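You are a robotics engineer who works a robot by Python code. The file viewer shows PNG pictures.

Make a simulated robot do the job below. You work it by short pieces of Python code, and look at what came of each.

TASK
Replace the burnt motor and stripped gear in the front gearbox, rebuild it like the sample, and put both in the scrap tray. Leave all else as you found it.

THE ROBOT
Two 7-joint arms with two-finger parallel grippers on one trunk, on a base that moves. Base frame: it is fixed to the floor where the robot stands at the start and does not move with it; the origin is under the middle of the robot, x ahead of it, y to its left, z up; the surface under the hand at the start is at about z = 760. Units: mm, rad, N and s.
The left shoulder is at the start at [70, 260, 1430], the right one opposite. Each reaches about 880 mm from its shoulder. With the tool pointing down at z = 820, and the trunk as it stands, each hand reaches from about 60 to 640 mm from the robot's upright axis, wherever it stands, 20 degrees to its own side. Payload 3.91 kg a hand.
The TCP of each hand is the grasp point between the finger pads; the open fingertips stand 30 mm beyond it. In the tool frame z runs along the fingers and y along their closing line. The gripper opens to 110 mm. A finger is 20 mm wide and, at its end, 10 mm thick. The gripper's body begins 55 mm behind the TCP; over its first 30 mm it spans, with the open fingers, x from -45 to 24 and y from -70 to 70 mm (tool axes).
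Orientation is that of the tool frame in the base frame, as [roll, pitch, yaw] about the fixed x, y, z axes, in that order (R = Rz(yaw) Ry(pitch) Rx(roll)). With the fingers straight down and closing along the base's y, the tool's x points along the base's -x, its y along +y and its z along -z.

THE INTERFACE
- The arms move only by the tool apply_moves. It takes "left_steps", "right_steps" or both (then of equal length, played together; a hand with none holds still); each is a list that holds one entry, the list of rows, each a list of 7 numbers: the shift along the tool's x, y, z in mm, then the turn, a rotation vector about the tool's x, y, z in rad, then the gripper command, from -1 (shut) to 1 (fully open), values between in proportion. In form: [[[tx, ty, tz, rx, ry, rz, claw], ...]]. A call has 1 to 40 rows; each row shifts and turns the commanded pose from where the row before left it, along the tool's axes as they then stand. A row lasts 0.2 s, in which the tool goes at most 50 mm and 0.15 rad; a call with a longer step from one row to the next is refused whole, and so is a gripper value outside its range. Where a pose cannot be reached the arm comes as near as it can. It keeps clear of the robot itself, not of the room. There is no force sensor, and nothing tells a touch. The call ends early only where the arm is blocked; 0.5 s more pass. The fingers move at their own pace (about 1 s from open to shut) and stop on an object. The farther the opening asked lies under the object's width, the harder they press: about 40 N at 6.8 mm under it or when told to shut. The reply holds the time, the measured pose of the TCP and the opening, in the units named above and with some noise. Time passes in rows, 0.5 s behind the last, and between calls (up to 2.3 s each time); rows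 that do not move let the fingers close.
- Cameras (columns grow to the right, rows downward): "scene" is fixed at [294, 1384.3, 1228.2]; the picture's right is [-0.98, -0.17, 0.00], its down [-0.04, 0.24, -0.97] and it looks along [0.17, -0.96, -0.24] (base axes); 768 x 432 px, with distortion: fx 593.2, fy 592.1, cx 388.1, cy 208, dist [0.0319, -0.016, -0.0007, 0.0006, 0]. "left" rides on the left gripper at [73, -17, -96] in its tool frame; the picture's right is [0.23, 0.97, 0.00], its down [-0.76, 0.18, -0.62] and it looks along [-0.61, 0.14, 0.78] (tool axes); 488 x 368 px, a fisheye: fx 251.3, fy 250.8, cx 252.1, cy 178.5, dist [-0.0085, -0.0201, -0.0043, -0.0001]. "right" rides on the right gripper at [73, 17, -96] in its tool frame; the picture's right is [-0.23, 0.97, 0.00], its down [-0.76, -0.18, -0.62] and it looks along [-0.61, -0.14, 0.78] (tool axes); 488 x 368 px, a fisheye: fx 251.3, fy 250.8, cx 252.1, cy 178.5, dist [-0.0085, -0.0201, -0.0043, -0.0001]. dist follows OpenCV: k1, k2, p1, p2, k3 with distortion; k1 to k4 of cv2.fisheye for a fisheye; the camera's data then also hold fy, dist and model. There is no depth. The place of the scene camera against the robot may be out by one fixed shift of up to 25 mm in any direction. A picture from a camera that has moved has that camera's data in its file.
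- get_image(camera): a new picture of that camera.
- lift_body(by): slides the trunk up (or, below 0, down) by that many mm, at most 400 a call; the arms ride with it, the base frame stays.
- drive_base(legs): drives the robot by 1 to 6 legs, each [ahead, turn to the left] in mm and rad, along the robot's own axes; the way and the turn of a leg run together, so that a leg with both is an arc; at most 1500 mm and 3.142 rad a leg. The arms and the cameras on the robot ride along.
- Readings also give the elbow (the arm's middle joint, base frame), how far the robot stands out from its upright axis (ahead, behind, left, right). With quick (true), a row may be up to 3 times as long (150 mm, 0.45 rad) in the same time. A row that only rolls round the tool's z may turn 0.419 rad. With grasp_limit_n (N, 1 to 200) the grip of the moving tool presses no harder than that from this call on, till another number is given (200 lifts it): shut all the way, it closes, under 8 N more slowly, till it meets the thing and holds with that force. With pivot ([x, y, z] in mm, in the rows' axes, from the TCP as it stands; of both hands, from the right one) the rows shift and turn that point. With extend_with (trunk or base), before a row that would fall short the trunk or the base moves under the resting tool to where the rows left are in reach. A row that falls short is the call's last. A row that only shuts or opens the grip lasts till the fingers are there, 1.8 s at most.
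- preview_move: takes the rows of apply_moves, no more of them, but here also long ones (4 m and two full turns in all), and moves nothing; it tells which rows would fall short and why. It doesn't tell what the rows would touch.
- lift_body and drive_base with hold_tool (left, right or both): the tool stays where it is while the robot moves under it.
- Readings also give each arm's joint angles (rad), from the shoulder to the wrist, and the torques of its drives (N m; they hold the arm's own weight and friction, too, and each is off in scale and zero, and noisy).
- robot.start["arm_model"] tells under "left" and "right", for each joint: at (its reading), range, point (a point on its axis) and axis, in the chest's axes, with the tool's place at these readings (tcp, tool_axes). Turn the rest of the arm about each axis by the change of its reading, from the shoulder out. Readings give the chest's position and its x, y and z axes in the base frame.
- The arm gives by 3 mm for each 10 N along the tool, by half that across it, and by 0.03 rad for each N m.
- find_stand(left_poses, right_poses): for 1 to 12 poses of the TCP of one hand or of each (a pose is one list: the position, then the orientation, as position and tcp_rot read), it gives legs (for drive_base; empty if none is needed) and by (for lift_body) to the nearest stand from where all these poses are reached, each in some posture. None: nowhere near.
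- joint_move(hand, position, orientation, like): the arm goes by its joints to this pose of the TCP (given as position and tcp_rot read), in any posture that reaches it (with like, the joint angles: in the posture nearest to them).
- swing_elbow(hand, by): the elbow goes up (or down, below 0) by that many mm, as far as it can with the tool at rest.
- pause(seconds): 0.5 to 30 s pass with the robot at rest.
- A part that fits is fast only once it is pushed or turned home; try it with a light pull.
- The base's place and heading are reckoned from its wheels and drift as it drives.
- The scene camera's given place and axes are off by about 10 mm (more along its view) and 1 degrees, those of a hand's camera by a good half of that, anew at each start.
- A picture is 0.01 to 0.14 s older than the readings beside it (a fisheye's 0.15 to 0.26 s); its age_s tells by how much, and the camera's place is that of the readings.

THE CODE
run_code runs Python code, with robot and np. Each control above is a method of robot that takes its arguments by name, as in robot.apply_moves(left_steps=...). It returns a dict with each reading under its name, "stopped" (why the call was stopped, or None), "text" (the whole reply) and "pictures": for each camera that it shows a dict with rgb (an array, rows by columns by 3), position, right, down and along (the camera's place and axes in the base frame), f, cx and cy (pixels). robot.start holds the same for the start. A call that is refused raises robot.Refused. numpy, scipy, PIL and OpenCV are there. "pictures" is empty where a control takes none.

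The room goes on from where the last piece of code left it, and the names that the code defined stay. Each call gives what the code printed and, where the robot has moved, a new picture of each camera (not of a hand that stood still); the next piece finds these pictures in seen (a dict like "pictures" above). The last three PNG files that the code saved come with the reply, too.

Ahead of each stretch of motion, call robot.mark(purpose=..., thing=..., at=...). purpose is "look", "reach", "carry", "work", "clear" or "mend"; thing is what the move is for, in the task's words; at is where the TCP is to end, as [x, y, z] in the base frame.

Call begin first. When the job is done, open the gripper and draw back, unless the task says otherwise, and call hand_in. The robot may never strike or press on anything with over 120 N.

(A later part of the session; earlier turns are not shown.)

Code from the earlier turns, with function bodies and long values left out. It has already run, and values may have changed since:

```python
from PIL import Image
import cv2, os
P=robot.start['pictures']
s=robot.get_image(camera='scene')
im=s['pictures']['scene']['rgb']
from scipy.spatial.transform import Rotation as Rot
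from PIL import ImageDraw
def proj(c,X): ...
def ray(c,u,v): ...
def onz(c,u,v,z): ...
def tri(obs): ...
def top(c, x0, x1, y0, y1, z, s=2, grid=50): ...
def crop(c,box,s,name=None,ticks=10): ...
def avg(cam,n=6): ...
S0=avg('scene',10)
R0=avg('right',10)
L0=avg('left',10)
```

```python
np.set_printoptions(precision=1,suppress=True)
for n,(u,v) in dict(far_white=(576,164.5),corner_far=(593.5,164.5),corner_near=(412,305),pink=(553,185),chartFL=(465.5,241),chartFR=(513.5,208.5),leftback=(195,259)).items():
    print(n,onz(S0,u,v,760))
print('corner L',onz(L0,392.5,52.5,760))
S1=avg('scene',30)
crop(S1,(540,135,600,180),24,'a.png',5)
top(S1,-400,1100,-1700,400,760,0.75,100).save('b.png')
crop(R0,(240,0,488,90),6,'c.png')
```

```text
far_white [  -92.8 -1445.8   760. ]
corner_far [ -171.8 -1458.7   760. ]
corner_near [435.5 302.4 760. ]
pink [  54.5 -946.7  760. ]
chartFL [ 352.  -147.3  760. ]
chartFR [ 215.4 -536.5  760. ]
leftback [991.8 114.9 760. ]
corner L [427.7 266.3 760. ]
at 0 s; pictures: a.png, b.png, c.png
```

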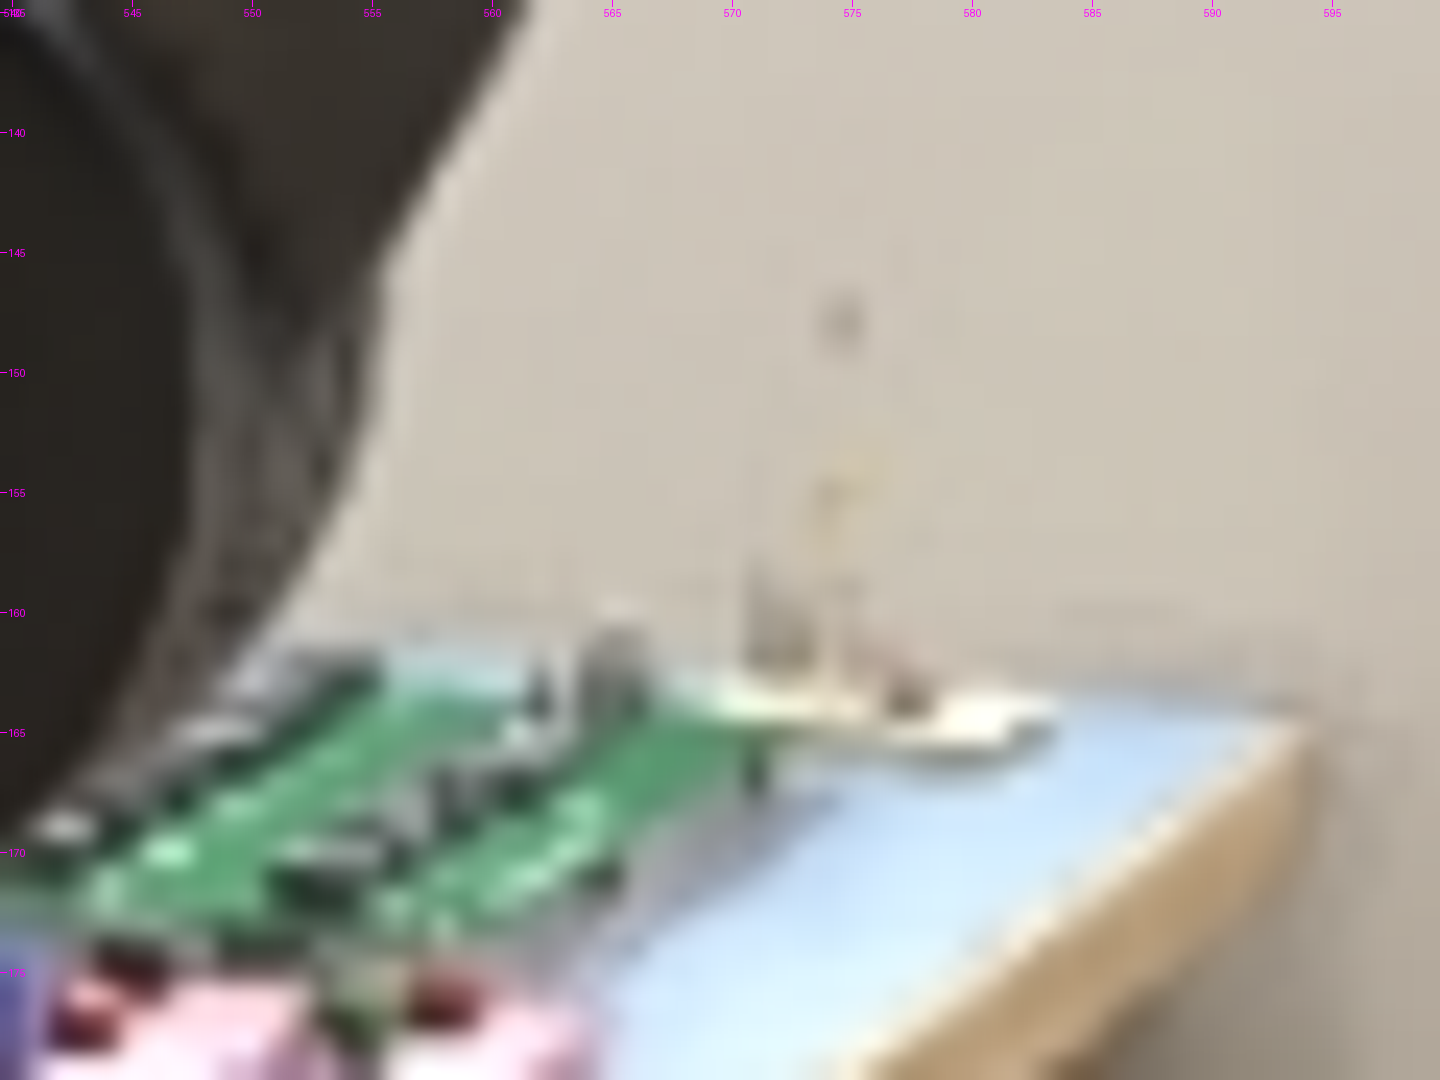

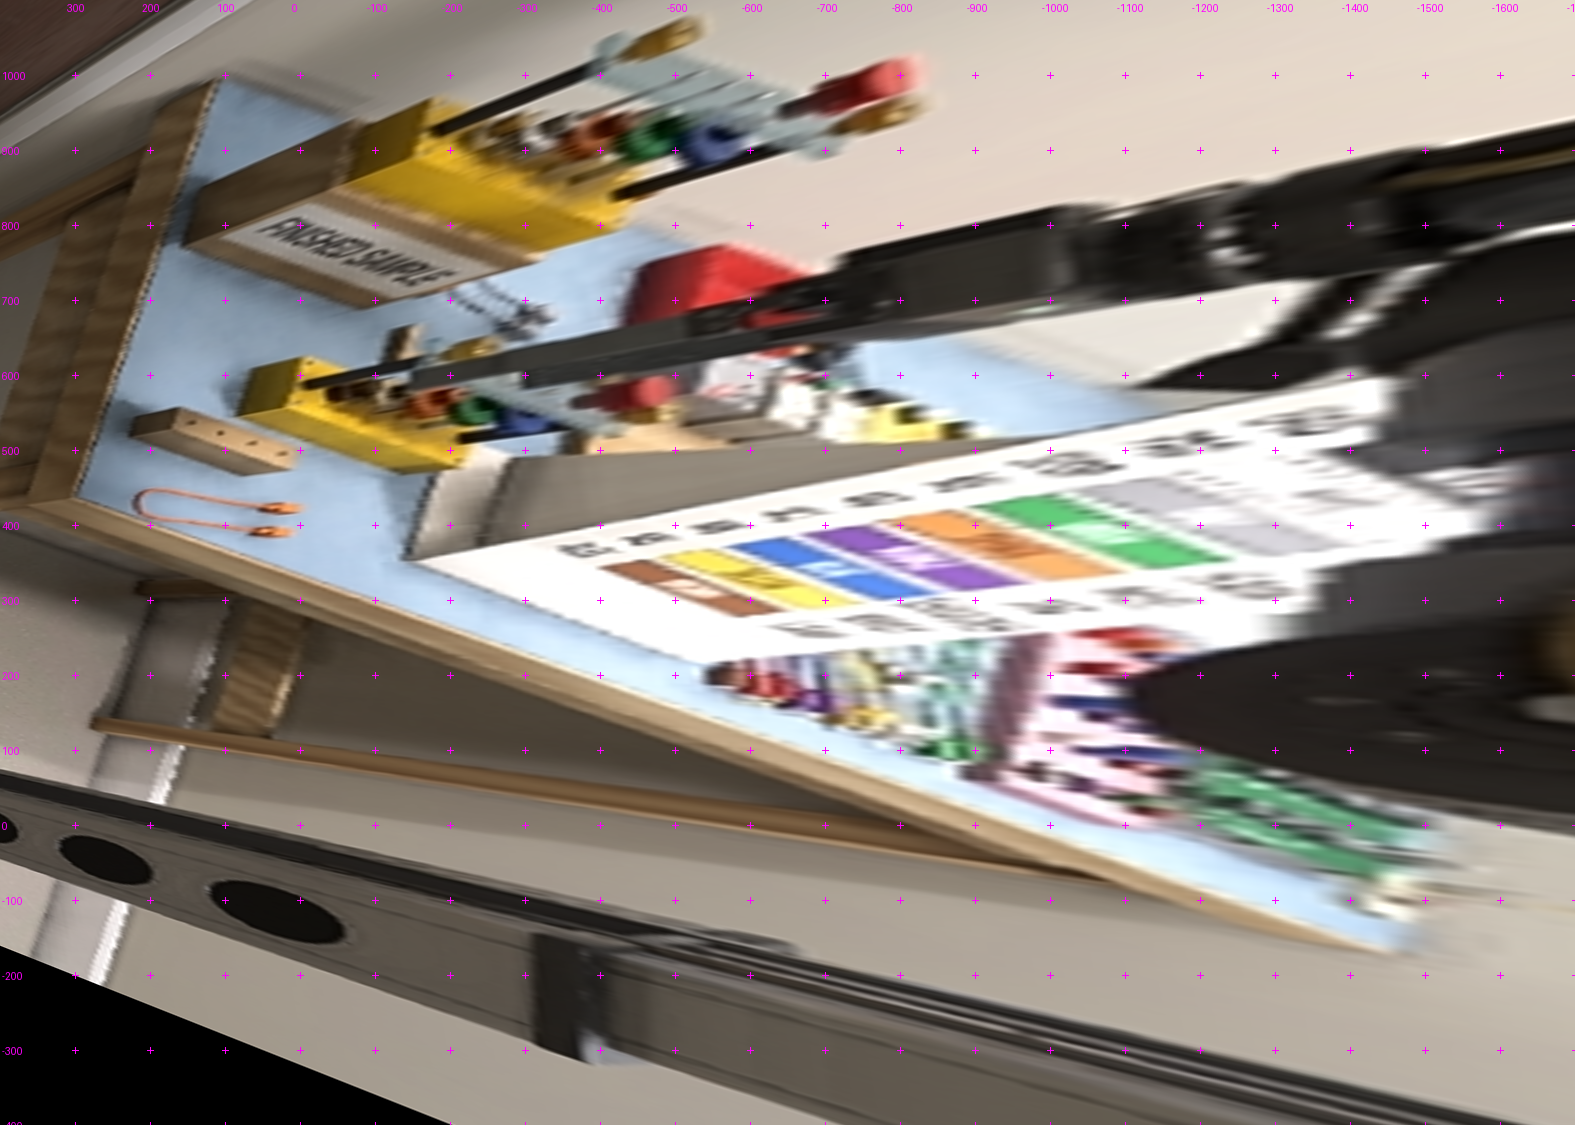

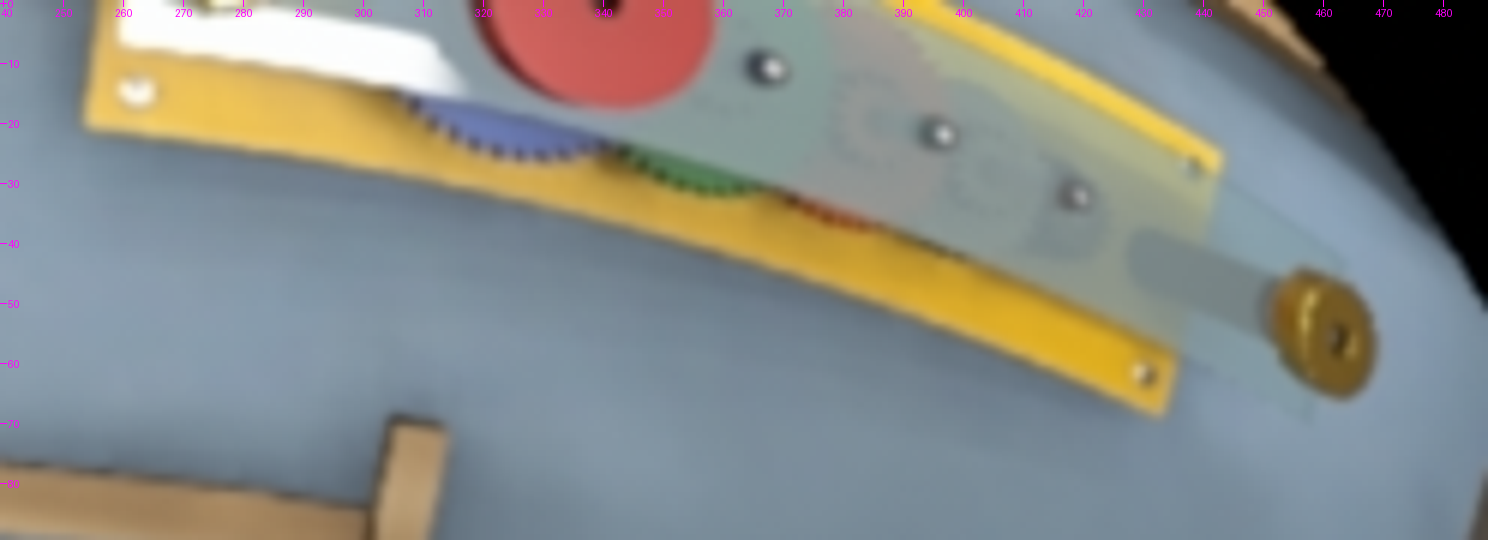

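```python
for n,a,b in [('screwFL',(148.3,105.7),(438.3,27)),('w',(59,125),(418.7,32)),('o',(38,113),(396.3,21.7)),('g',(19.5,102.5),(367.7,11)),('nutL',(104,158),(462.5,55.7)),('Hcorner',(39,157),(311,69.5)),('plug',(28,177),(270,153.5))]:
    print(n,tri([(L0,*a),(R0,*b)]))
print(proj(S0,[805,-395,760]),proj(S0,[805,-395,810]))
crop(R0,(0,100,240,240),6.5,'a.png')
crop(S1,(310,170,440,250),12,'b.png')
crop(R0,(0,0,260,130),6,'c.png')
```

```text
screwFL (array([545.4,  37.6, 779.8]), [2.82, 2.82])
w (array([549. , -40. , 833.5]), [2.17, 2.17])
o (array([538.4, -69.8, 833.6]), [2.18, 2.18])
g (array([ 527.6, -102.3,  833.1]), [1.72, 1.72])
nutL (array([568.7,  20.1, 847.9]), [4.31, 4.31])
Hcorner (array([ 619.5, -151.4,  778.6]), [19.66, 19.66])
plug (array([ 721.5, -234.8,  756.2]), [2.94, 2.94])
[326.7 211.3] [326.3 196.1]
at 0 s; pictures: a.png, b.png, c.png
```

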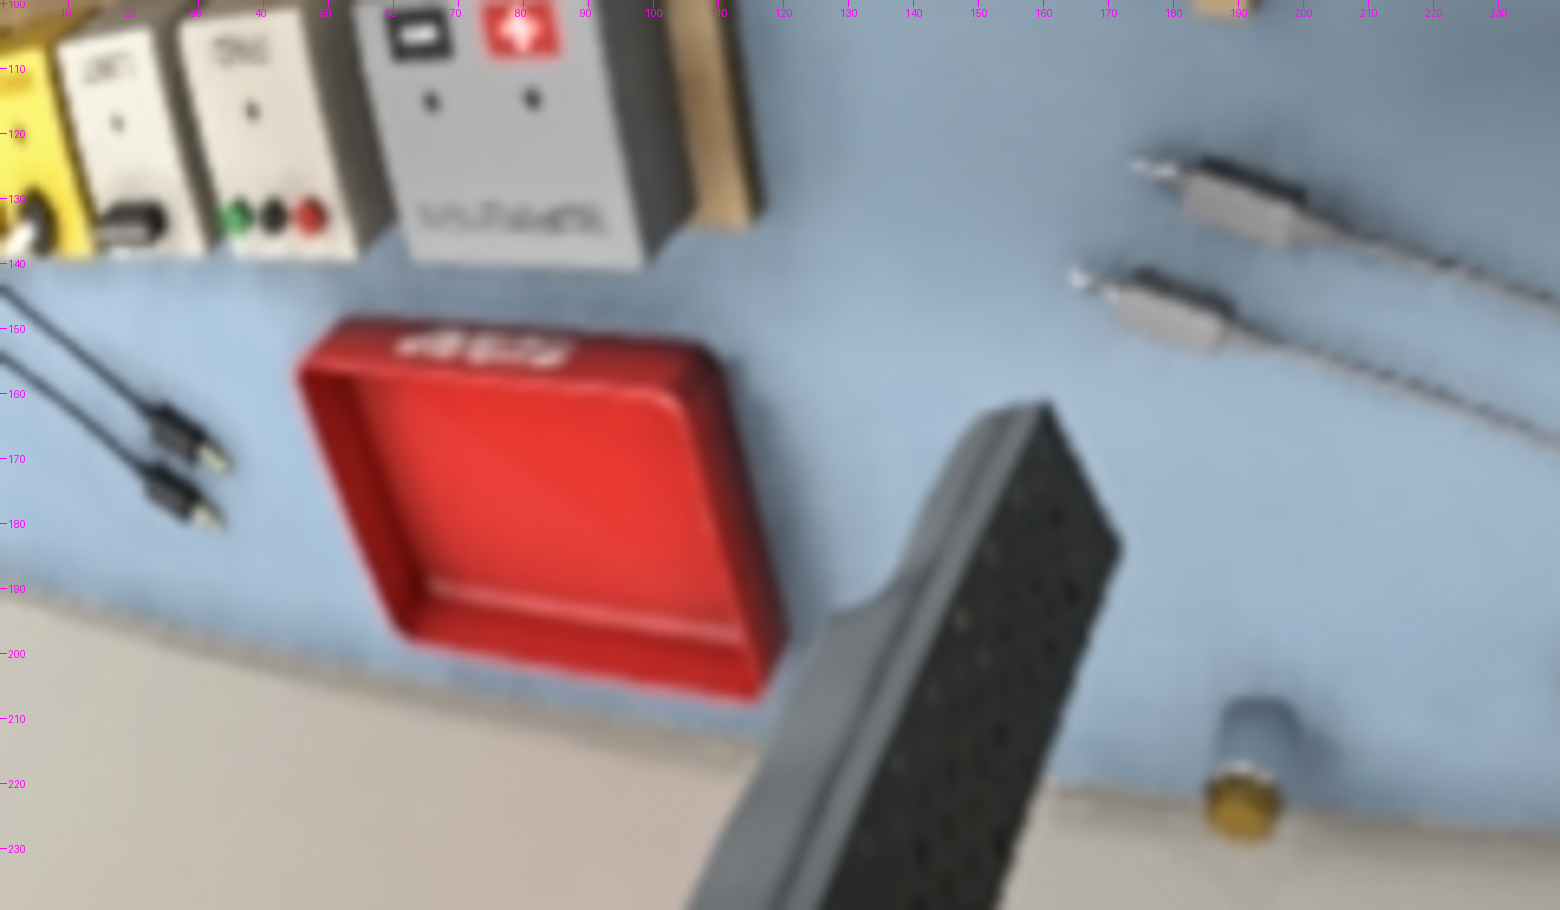

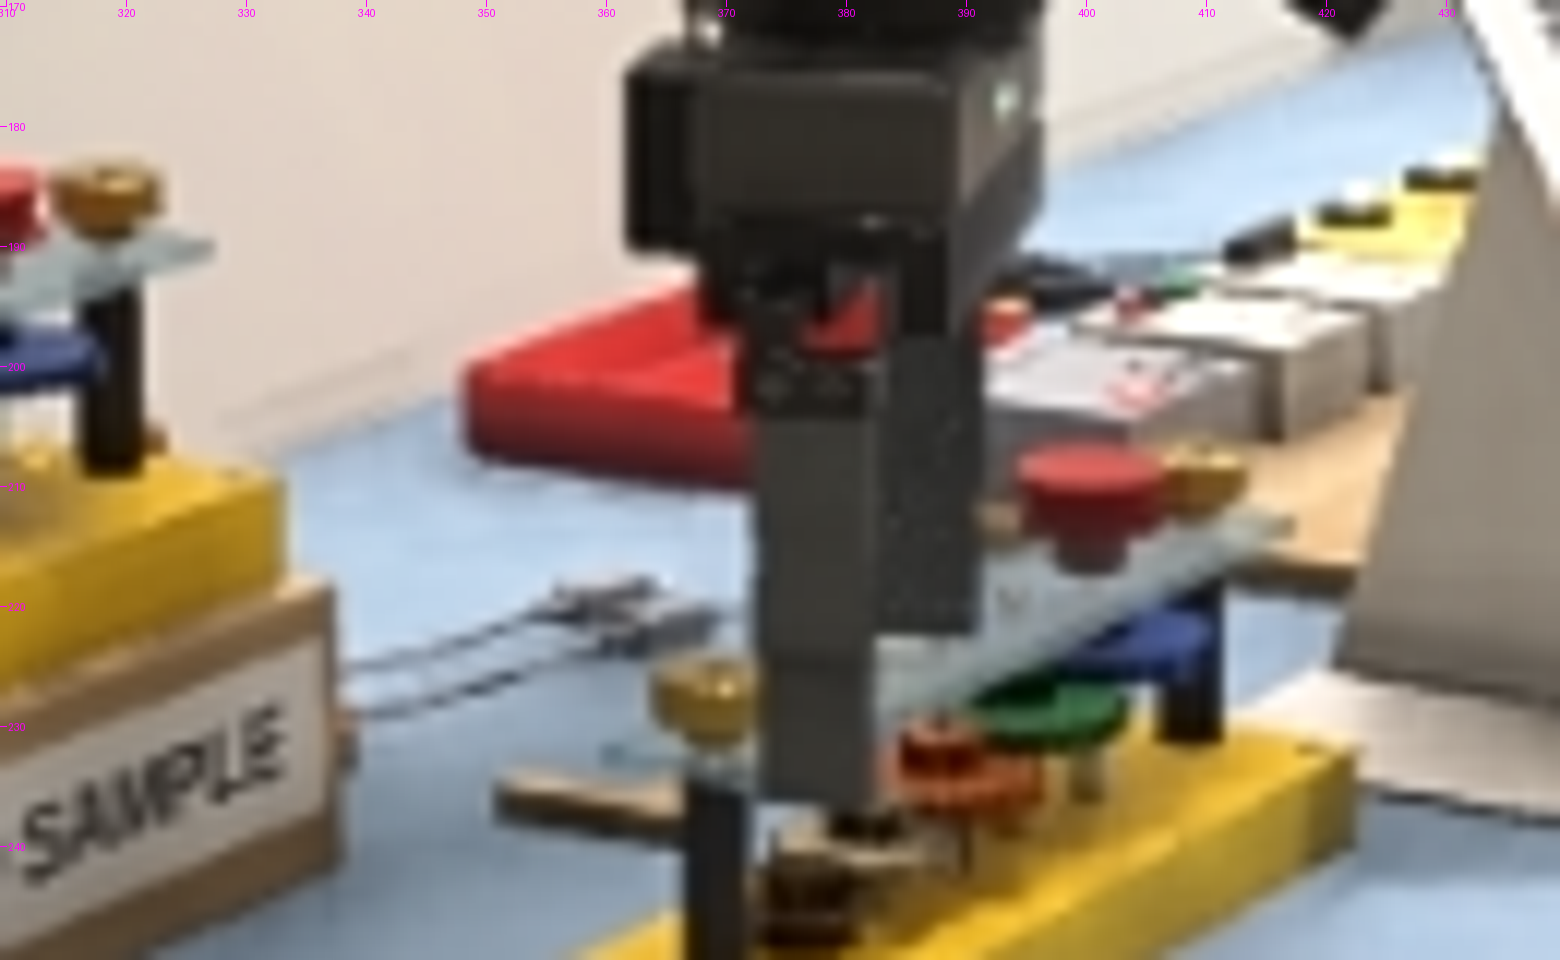

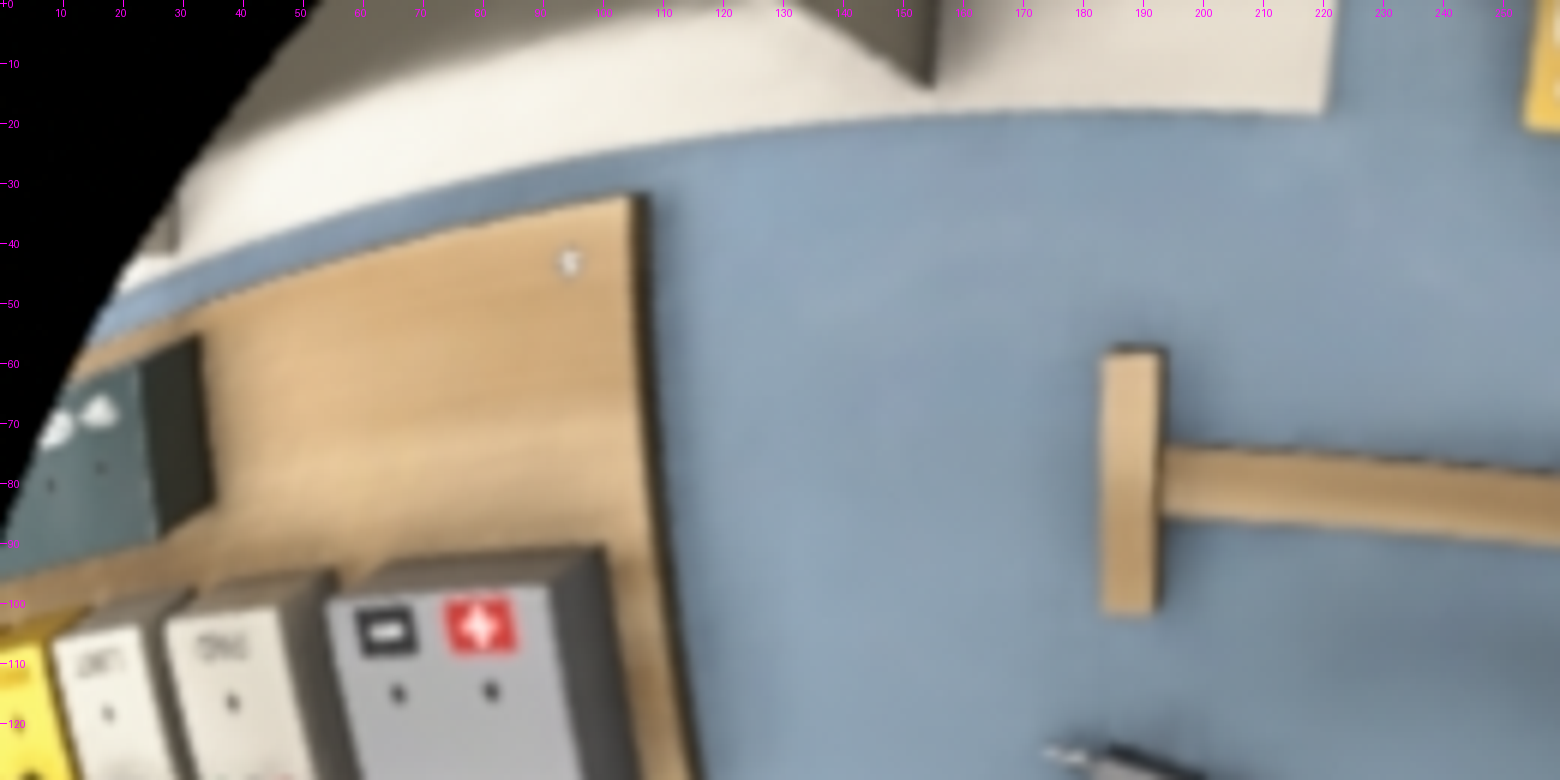

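```python
from scipy.spatial.transform import Slerp
def Rd(psi,tilt=0,roll=0):
    # fingers down, camera looking along heading psi (deg); tilt: fingers lean forward; roll: fingers lean to the left
    return Rot.from_euler('z',psi,degrees=True)*Rot.from_euler('y',-tilt,degrees=True)*Rot.from_euler('x',roll,degrees=True)*Rot.from_matrix(np.diag([-1.,1,-1]))
def meas(r,h): return np.array(r[h+'_position'],float),Rot.from_euler('xyz',r[h+'_tcp_rot'])
last=robot.start
CMD={h:meas(last,h) for h in ('left','right')}
GR={'left':1.0,'right':1.0}
def claw(w): return float(np.clip(w/55-1,-1,1))
def path(h,wps,v=45,w=0.14,n=None,ease=True,start=None,g0=None):
    # wps: list of (pos,Rot,claw or None); returns absolute samples
    p0,R0_=start or CMD[h]; g=GR[h] if g0 is None else g0
    Ps=[p0];Rs=[R0_];Gs=[g];T=[0]
    for wp in wps:
        p=np.array(wp[0],float);R=wp[1] if wp[1] is not None else Rs[-1]
        gg=wp[2] if len(wp)>2 and wp[2] is not None else Gs[-1]
        vv=wp[3] if len(wp)>3 else v
        T.append(T[-1]+max(np.linalg.norm(p-Ps[-1])/vv,(Rs[-1].inv()*R).magnitude()/w,1e-3));Ps.append(p);Rs.append(R);Gs.append(gg)
    N=int(np.ceil(T[-1]+(1 if ease else 0)-1e-6)); N=max(N,n or 1)
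    wt=np.ones(N)
    if ease and N>2: wt[0]=wt[-1]=.5
    t=np.clip(np.cumsum(wt)/wt.sum()*T[-1],0,T[-1])
    Ps=np.array(Ps);sl=Slerp(T,Rot.concatenate(Rs))
    return [(np.array([np.interp(x,T,Ps[:,i]) for i in range(3)]),sl(x),float(np.interp(x,T,Gs))) for x in t]
def torows(h,S,start=None):
    p,R=start or CMD[h];rows=[]
    for q,Q,g in S:
        rows.append([*map(float,R.inv().apply(q-p)),*map(float,(R.inv()*Q).as_rotvec()),float(g)]);p,R=q,Q
    return rows
def report(r,hs=('left','right')):
    for h in hs:
        p,R=meas(r,h)
        print(h,'p',p,'err',p-CMD[h][0],'rot err deg',np.degrees((R*CMD[h][1].inv()).as_rotvec()).round(2).tolist(),'w',r[h+'_grip_width'],'q',np.round(r[h+' joint angles' if h+' joint angles' in r else h+'_joint angles'],2).tolist(),'elb',r[h+'_elbow'])
    print('t',r['time'],'stopped',r['stopped'],'chest',r['chest position'])
def run(left=None,right=None,preview=False,quiet=False,**kw):
    global last
    Ss={h:S for h,S in (('left',left),('right',right)) if S}
    N=max(len(S) for S in Ss.values())
    for h in Ss: Ss[h]=Ss[h]+[Ss[h][-1]]*(N-len(Ss[h]))
    a={h+'_steps':[torows(h,S)] for h,S in Ss.items()}
    if preview:
        r=robot.preview_move(**a);print(N,'rows',r['text']);return r
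    r=robot.apply_moves(**a,**kw);last=r
    for h,S in Ss.items(): CMD[h]=(S[-1][0],S[-1][1]);GR[h]=S[-1][2]
    if not quiet or r['stopped']: report(r,Ss.keys())
    if r['stopped']: print(r['text'])
    return r
AM=robot.start['arm_model']
def fk(h,q,chest=None,axes=None):
    m=AM[h];R=np.eye(3);t=np.zeros(3);pts=[]
    for i in range(7):
        p=np.array(m['point'][i]);a=np.array(m['axis'][i]);a=a/np.linalg.norm(a)
        pts.append(R@p+t)
        Ri=Rot.from_rotvec(a*(q[i]-m['at'][i])).as_matrix()
        t=t+R@(p-Ri@p);R=R@Ri
    pts.append(R@np.array(m['tcp'])+t);Rt=R@np.array(m['tool_axes']).T
    A=np.array(axes if axes is not None else last['chest axes']).T;c=np.array(chest if chest is not None else last['chest position'])
    return np.array(pts)@A.T+c,A@Rt
print(fk('left',last['left_joint angles']))
Sr=path('right',[((600,-350,1120),Rd(-55,22))])
Sl=path('left',[((545,-10,990),Rd(-19,0))])
run(Sl,Sr,preview=True)
```

```text
(array([[  70.3,  187. , 1430.7],
       [  70.3,  259.4, 1430.7],
       [ 104.2,  249.9, 1322.7],
       [ 211.4,  219.5, 1080.5],
       [ 436.5,  155.4, 1087.5],
       [ 510.2,  134.6, 1100.2],
       [ 510.2,  134.6, 1045.2],
       [ 510.3,  134.7,  910.2]]), array([[-1.,  0.,  0.],
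       [ 0.,  1.,  0.],
       [-0.,  0., -1.]]))
9 rows left hand would fall short: row 4, 5 (row 4: the arm would meet the robot's body; short by 43.0 mm and 0.087 rad; another posture of the arm reaches the last pose; with extend_with the robot looks for a place from which the rows are in reach)
right hand would fall short: row 9 (row 9: joint 6 at its end (1 is at the shoulder); short by 6.0 mm and 0.035 rad; another posture of the arm reaches the last pose; with extend_with the robot looks for a place from which the rows are in reach)
at 0 s; pictures: scene
```

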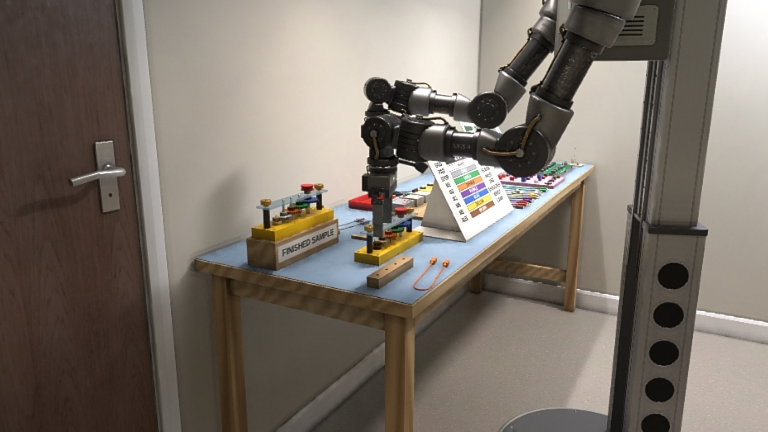

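```python
for p,R in [((600,-380,1110),Rd(-55,28)),((590,-400,1100),Rd(-60,25)),((620,-400,1100),Rd(-55,25))]:
    run(right=path('right',[(p,R)]),preview=True)
for p,R in [((560,40,980),Rd(-19,0)),((575,0,980),Rd(-19,0)),((545,-10,990),Rd(-19,10))]:
    run(left=path('left',[(p,R)]),preview=True)
```

```text
9 rows every row is in reach
10 rows every row is in reach
9 rows every row is in reach
4 rows every row is in reach
5 rows every row is in reach
5 rows left hand would fall short: row 4, 5 (row 4: the arm would meet the robot's body; short by 21.0 mm and 0.052 rad; another posture of the arm reaches the last pose; with extend_with the robot looks for a place from which the rows are in reach)
at 0 s; pictures: scene
```

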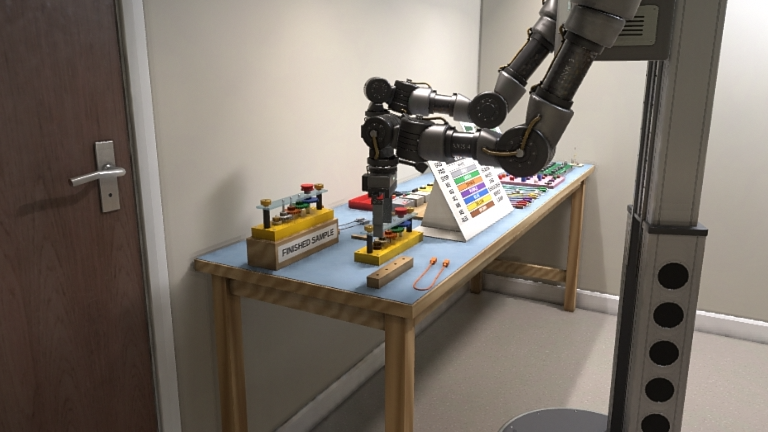

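```python
robot.mark(purpose='look',thing='spare gear and front gearbox',at=[620,-400,1100])
Sr=path('right',[((620,-400,1100),Rd(-55,25))])
Sl=path('left',[((555,15,985),Rd(-19,0))],n=len(Sr))
r=run(Sl,Sr)
OBS={}
def snap(name,cams=('left',),n=5):
    out=[]
    for h in cams:
        c=avg(h,n)
        if h!='scene':
            c['hand']=h;c['cmd']=CMD[h];c['meas']=meas(last,h);c['q']=last[h+'_joint angles'];c['w']=last[h+'_grip_width']
        OBS[name+h[0]]=c;out.append(c)
    return out
L1,R1,S2=snap('1',('left','right','scene'))
crop(R1,(0,0,488,290),3.2,'a.png',20);crop(L1,(0,0,488,290),3.2,'b.png',20);crop(S2,(380,90,610,260),6.5,'c.png')
```

```text
left p [539.3  58.6 955.6] err [-15.7  43.6 -29.4] rot err deg [0.2, -0.05, 7.28] w 109.9 q [0.44, -0.18, -0.35, 1.32, -0.04, -1.79, 0.23] elb [256.0, 179.7, 1110.7]
right p [ 610.8 -345.5 1064. ] err [ -9.2  54.5 -36. ] rot err deg [3.69, 6.96, 16.98] w 110.2 q [0.53, 0.17, -0.05, 1.56, -0.14, -1.86, 0.76] elb [283.6, -325.7, 1124.8]
t 1.8 stopped None chest [0.3, -0.5, 1430.6]
at 2 s; pictures: scene, right, left, a.png, b.png, c.png
```

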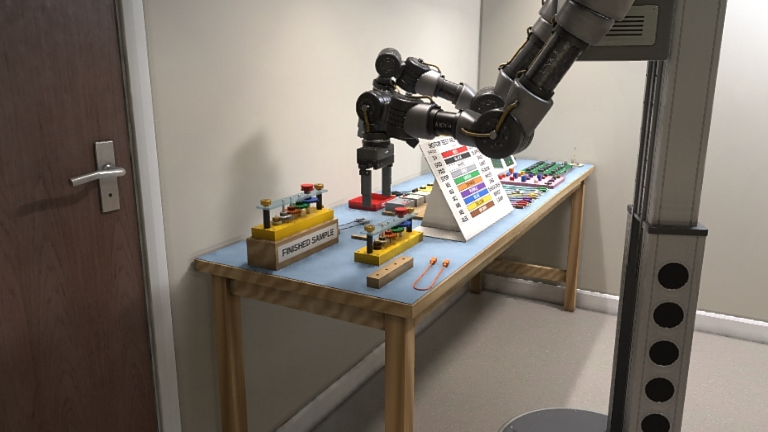

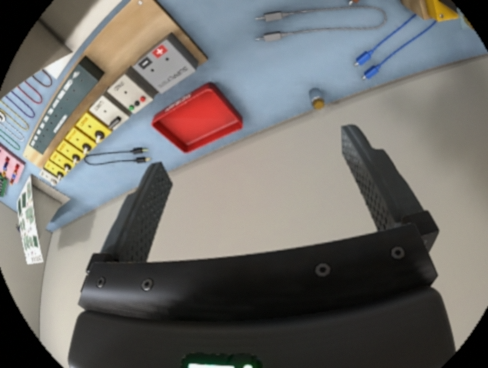

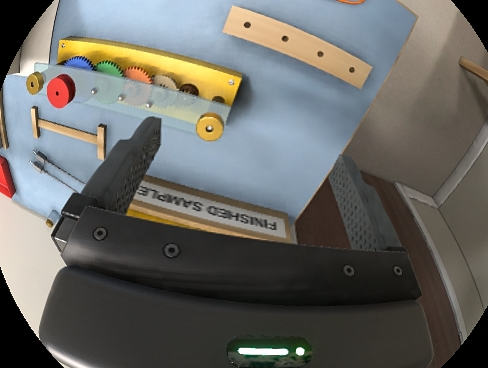

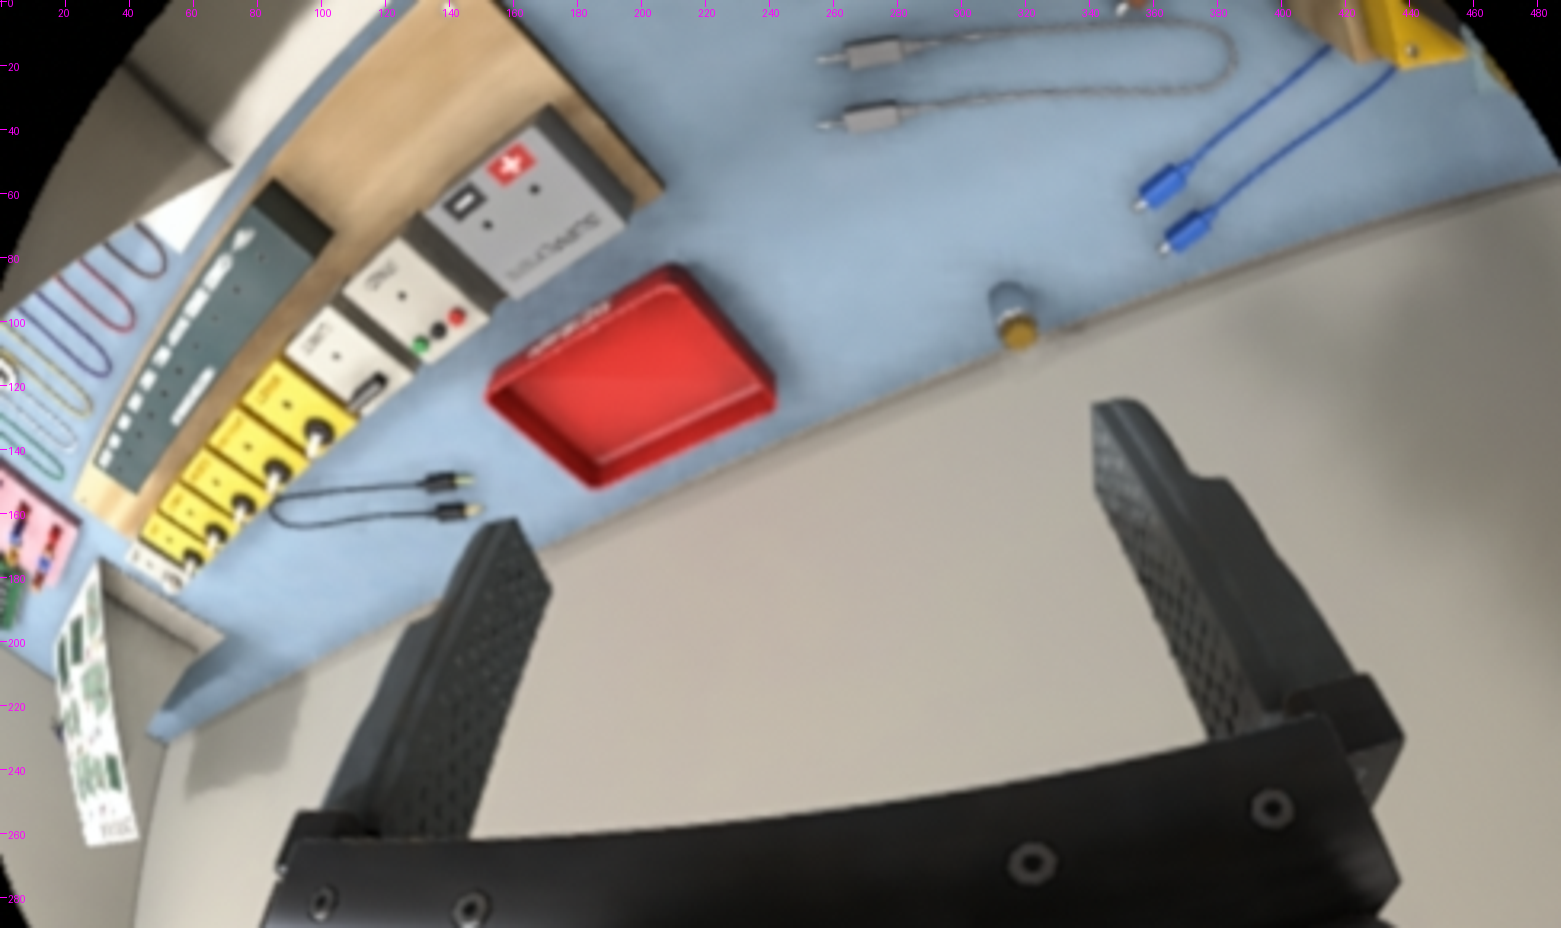

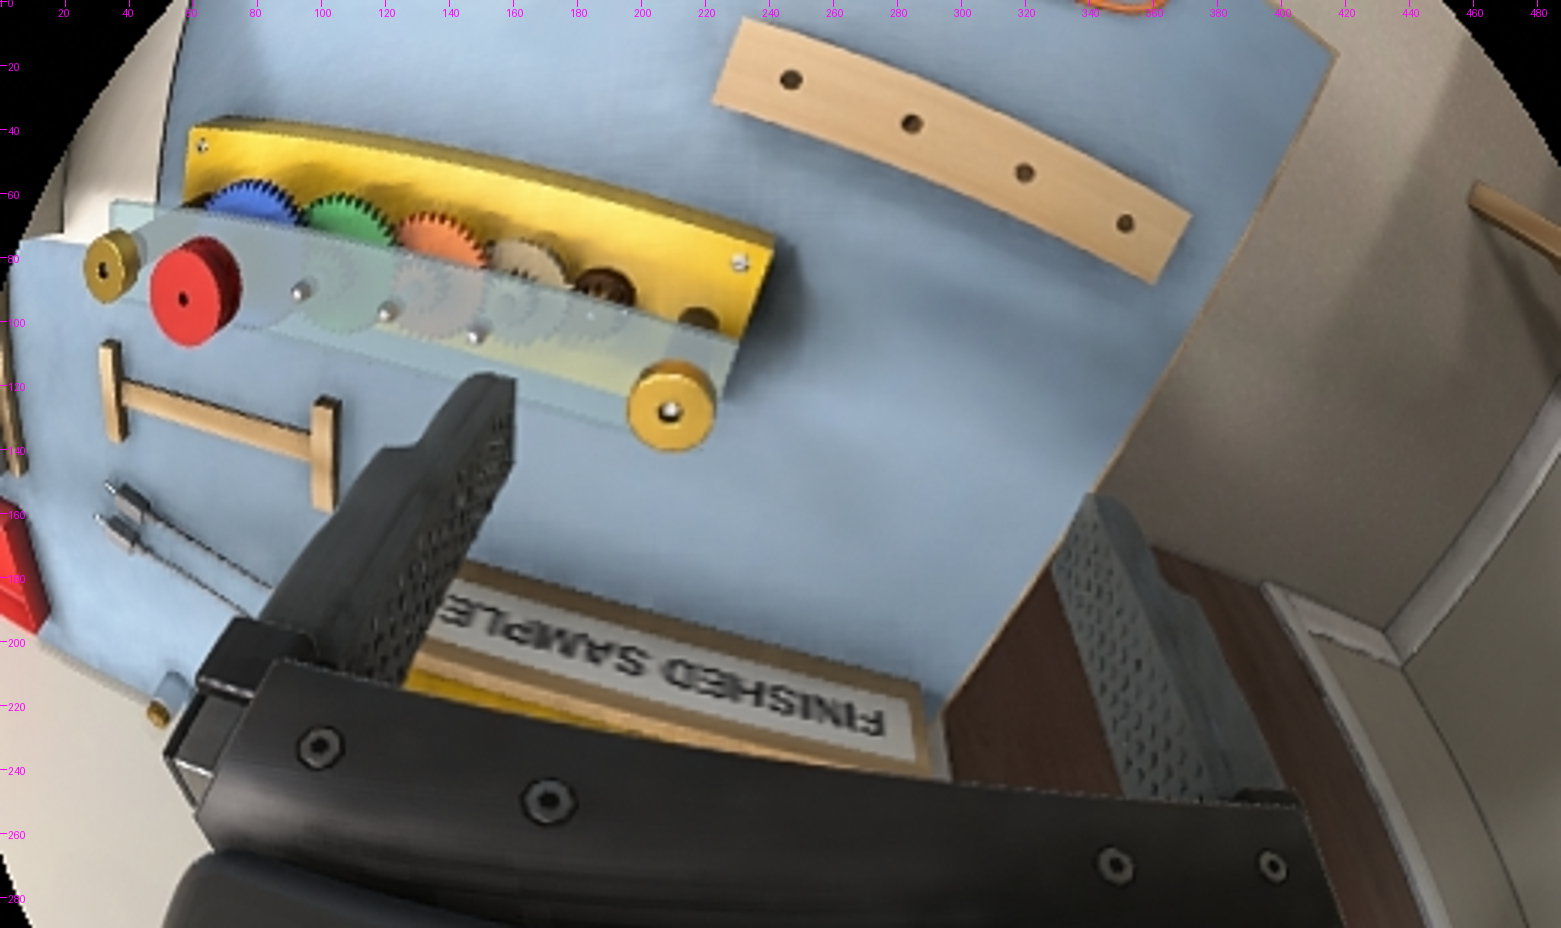

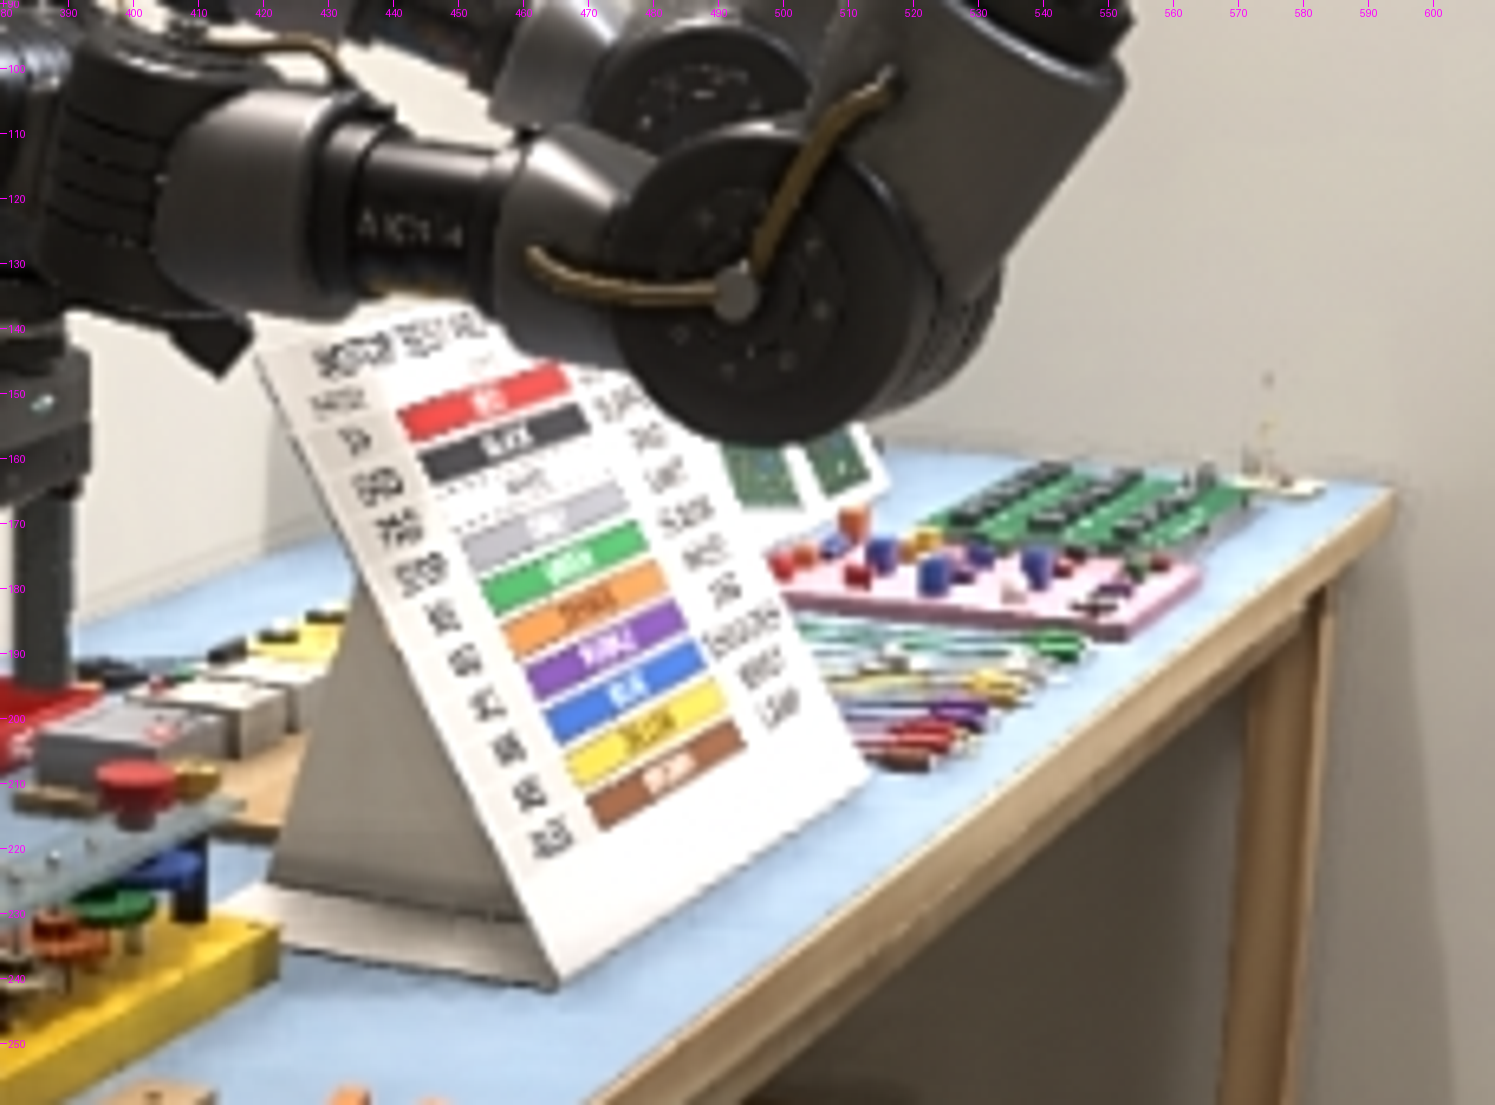

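```python
print(r['text'])
S2=avg('scene',30)
crop(S2,(495,170,555,215),24,'a.png',5)
R1b=avg('right',15)
crop(R1b,(0,70,70,170),12,'b.png',5)
print(onz(S2,517.5,192,760),onz(R1b,1,117,765))
```

```text
time: 1.8
left_position: [539.3, 58.6, 955.6]
left_tcp_rot: [3.138, 0.0, 2.937]
left_grip_width: 109.9
left_joint angles: [0.443, -0.183, -0.354, 1.316, -0.044, -1.794, 0.234]
left_joint torques: [18.84, -6.35, 0.55, 9.12, 0.19, -0.05, 0.11]
left_elbow: [256.0, 179.7, 1110.7]
left hand out of reach, approached as far as the arm can: row 6 (row 6: the arm would meet the robot's body; short by 8.0 mm and 0.017 rad)
right_position: [610.8, -345.5, 1064.0]
right_tcp_rot: [-3.096, 0.306, 2.495]
right_grip_width: 110.2
right_joint angles: [0.531, 0.173, -0.047, 1.555, -0.14, -1.862, 0.756]
right_joint torques: [18.38, 3.95, 2.35, 6.6, -0.15, 0.37, -0.28]
right_elbow: [283.6, -325.7, 1124.8]
left joints allow a turn about the tool's z of: [0.0, -3.84]
right joints allow a turn about the tool's z of: [3.142, -0.524]
trunk travel left (down, up): [-940.0, 0.0]
robot x, y, heading: [-0.5, 1.6, -0.002]
stands out: [664.0, 284.0, 327.0, 410.0]
chest position: [0.3, -0.5, 1430.6]
chest axes: [[1.0, 0.0, 0.0], [0.0, 1.0, -0.0002], [0.0, 0.0002, 1.0]]
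[ 193.7 -794.7  760. ] [ 167.7 -870.9  765. ]
at 2 s; pictures: a.png, b.png
```

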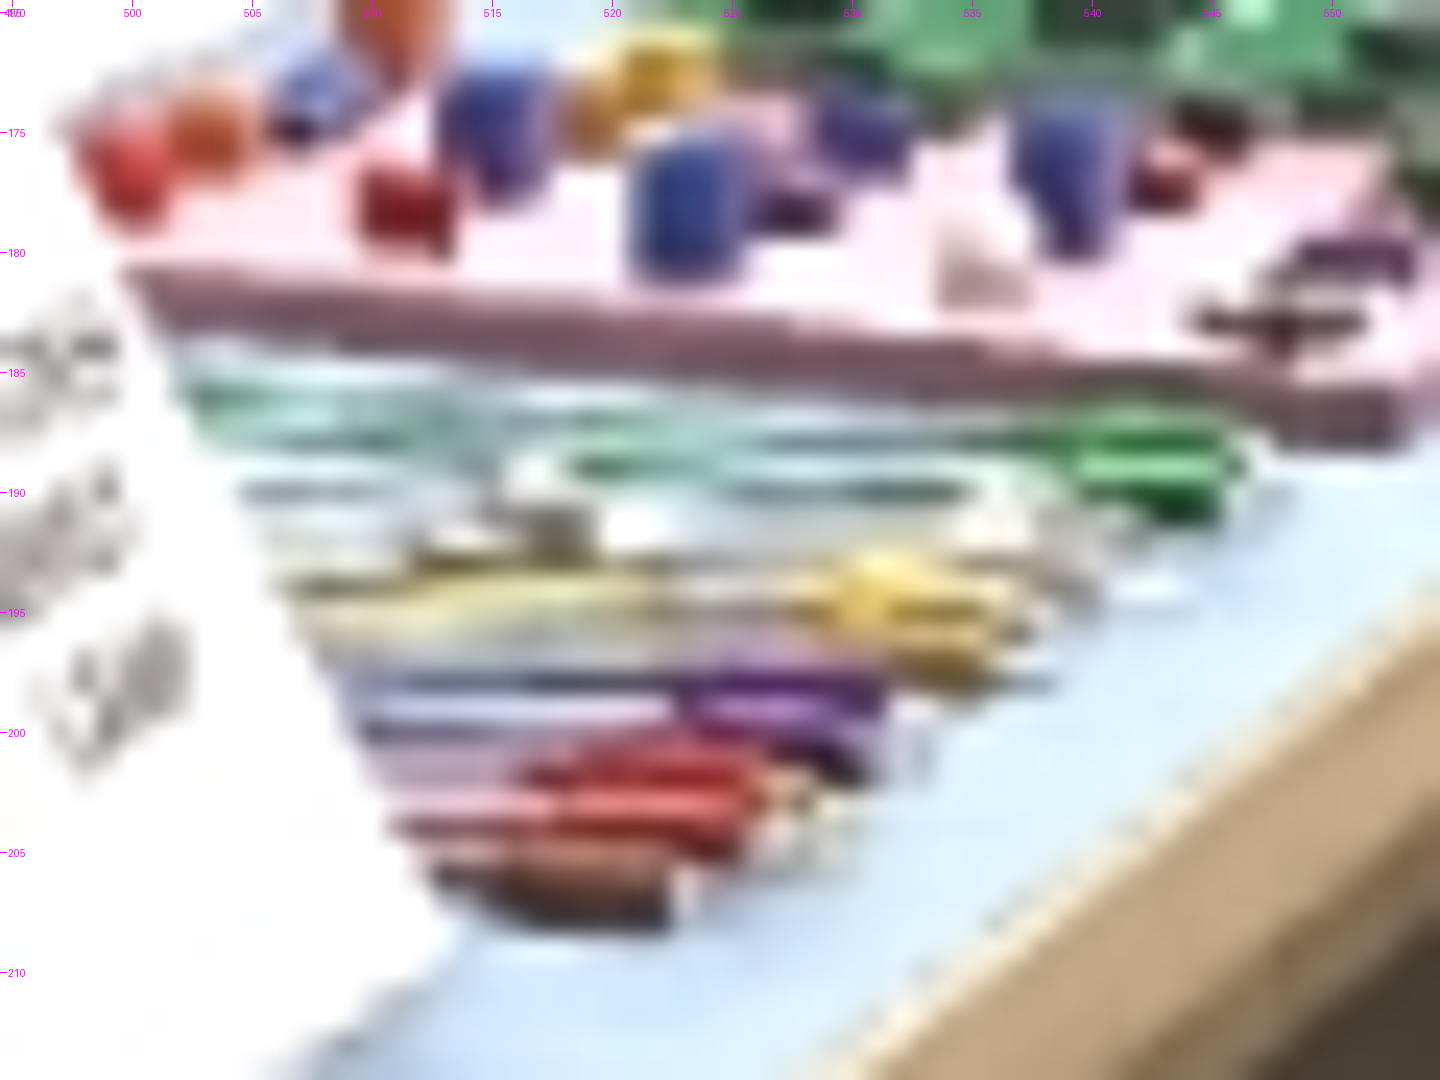

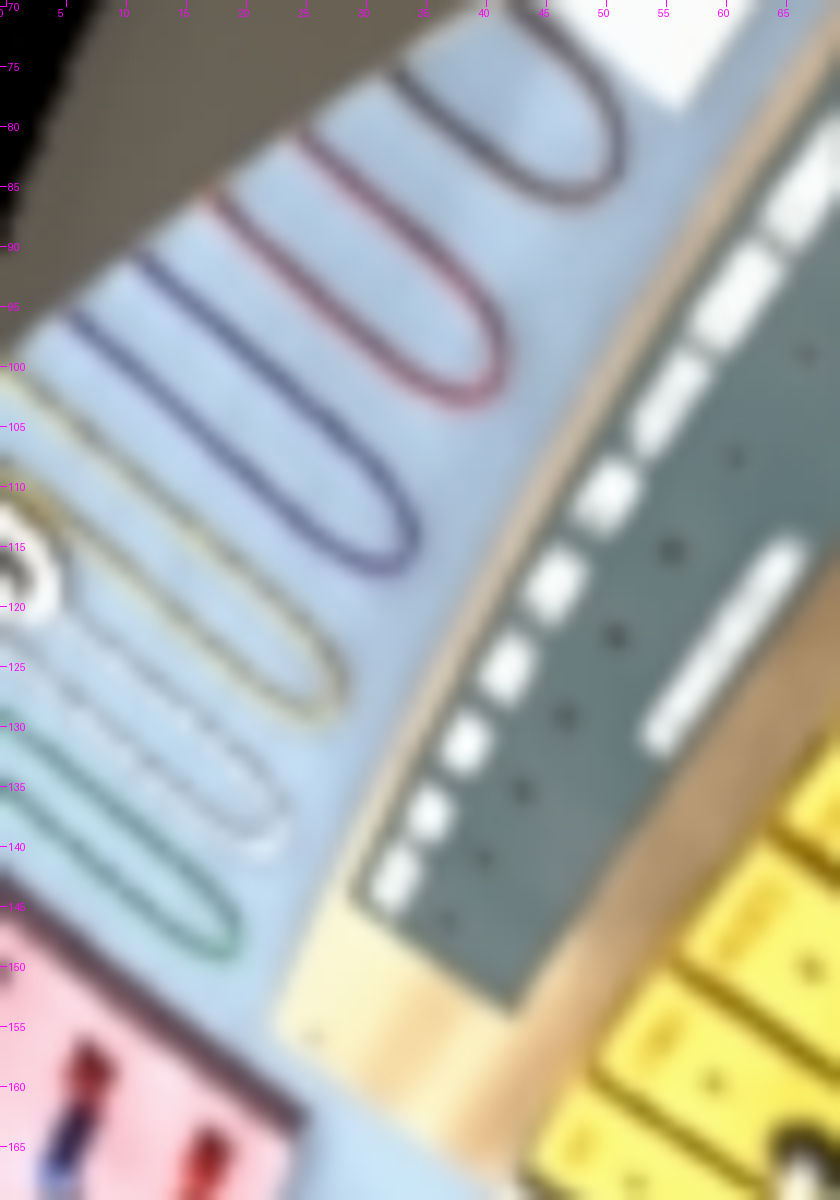

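```python
CMD={h:meas(last,h) for h in ('left','right')}
crop(L1,(0,0,130,170),8,'a.png');crop(L1,(120,0,400,150),5.5,'b.png')
a=tri([(L0,148.3,105.7),(L1,230.5,81.5)]);print(a)
for n,p,q in [('h1',(170.5,44),(246.8,24.2)),('h2',(210.5,64.3),(284.3,38)),('h3',(250.3,86.2),(319.5,53.5)),('h4',(287.2,108.5),(351.3,69.3)),('corner',(392.5,52.5),(417,16.5)),('w',(59,125),(148,104.8)),('g',(19.5,102.5),(93,90.5))]:
    print(n,tri([(L0,*p),(L1,*q)]))
print('motor top',tri([(R0,191,224),(R1,317.7,103.5),(L1,48.5,222.5)]))
for uv in [(54,10),(52,30),(50,50),(49,64)]: print('chart foot',onz(L1,*uv,760))
print(onz(R0,220.5,18.5,760))
```

```text
(array([544.3,  35.4, 775.3]), [0.29, 0.29])
h1 (array([478.1,  52.4, 774.5]), [0.2, 0.2])
h2 (array([492.2,  92.5, 773.7]), [0.45, 0.45])
h3 (array([506.4, 133.1, 772.8]), [0.35, 0.35])
h4 (array([519.9, 173.3, 774.1]), [0.25, 0.25])
corner (array([427. , 277.3, 741.8]), [0.1, 0.1])
w (array([548. , -42.2, 831.1]), [0.14, 0.14])
g (array([ 525.7, -103.2,  832.6]), [0.48, 0.48])
motor top (array([ 824.9, -405.3,  777.8]), [4.84, 2.65, 3.36])
chart foot [ 406.5 -213.5  760. ]
chart foot [ 437.7 -219.5  760. ]
chart foot [ 467.9 -228.2  760. ]
chart foot [ 489.1 -235.   760. ]
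[ 516.7 -252.4  760. ]
at 2 s; pictures: a.png, b.png
```

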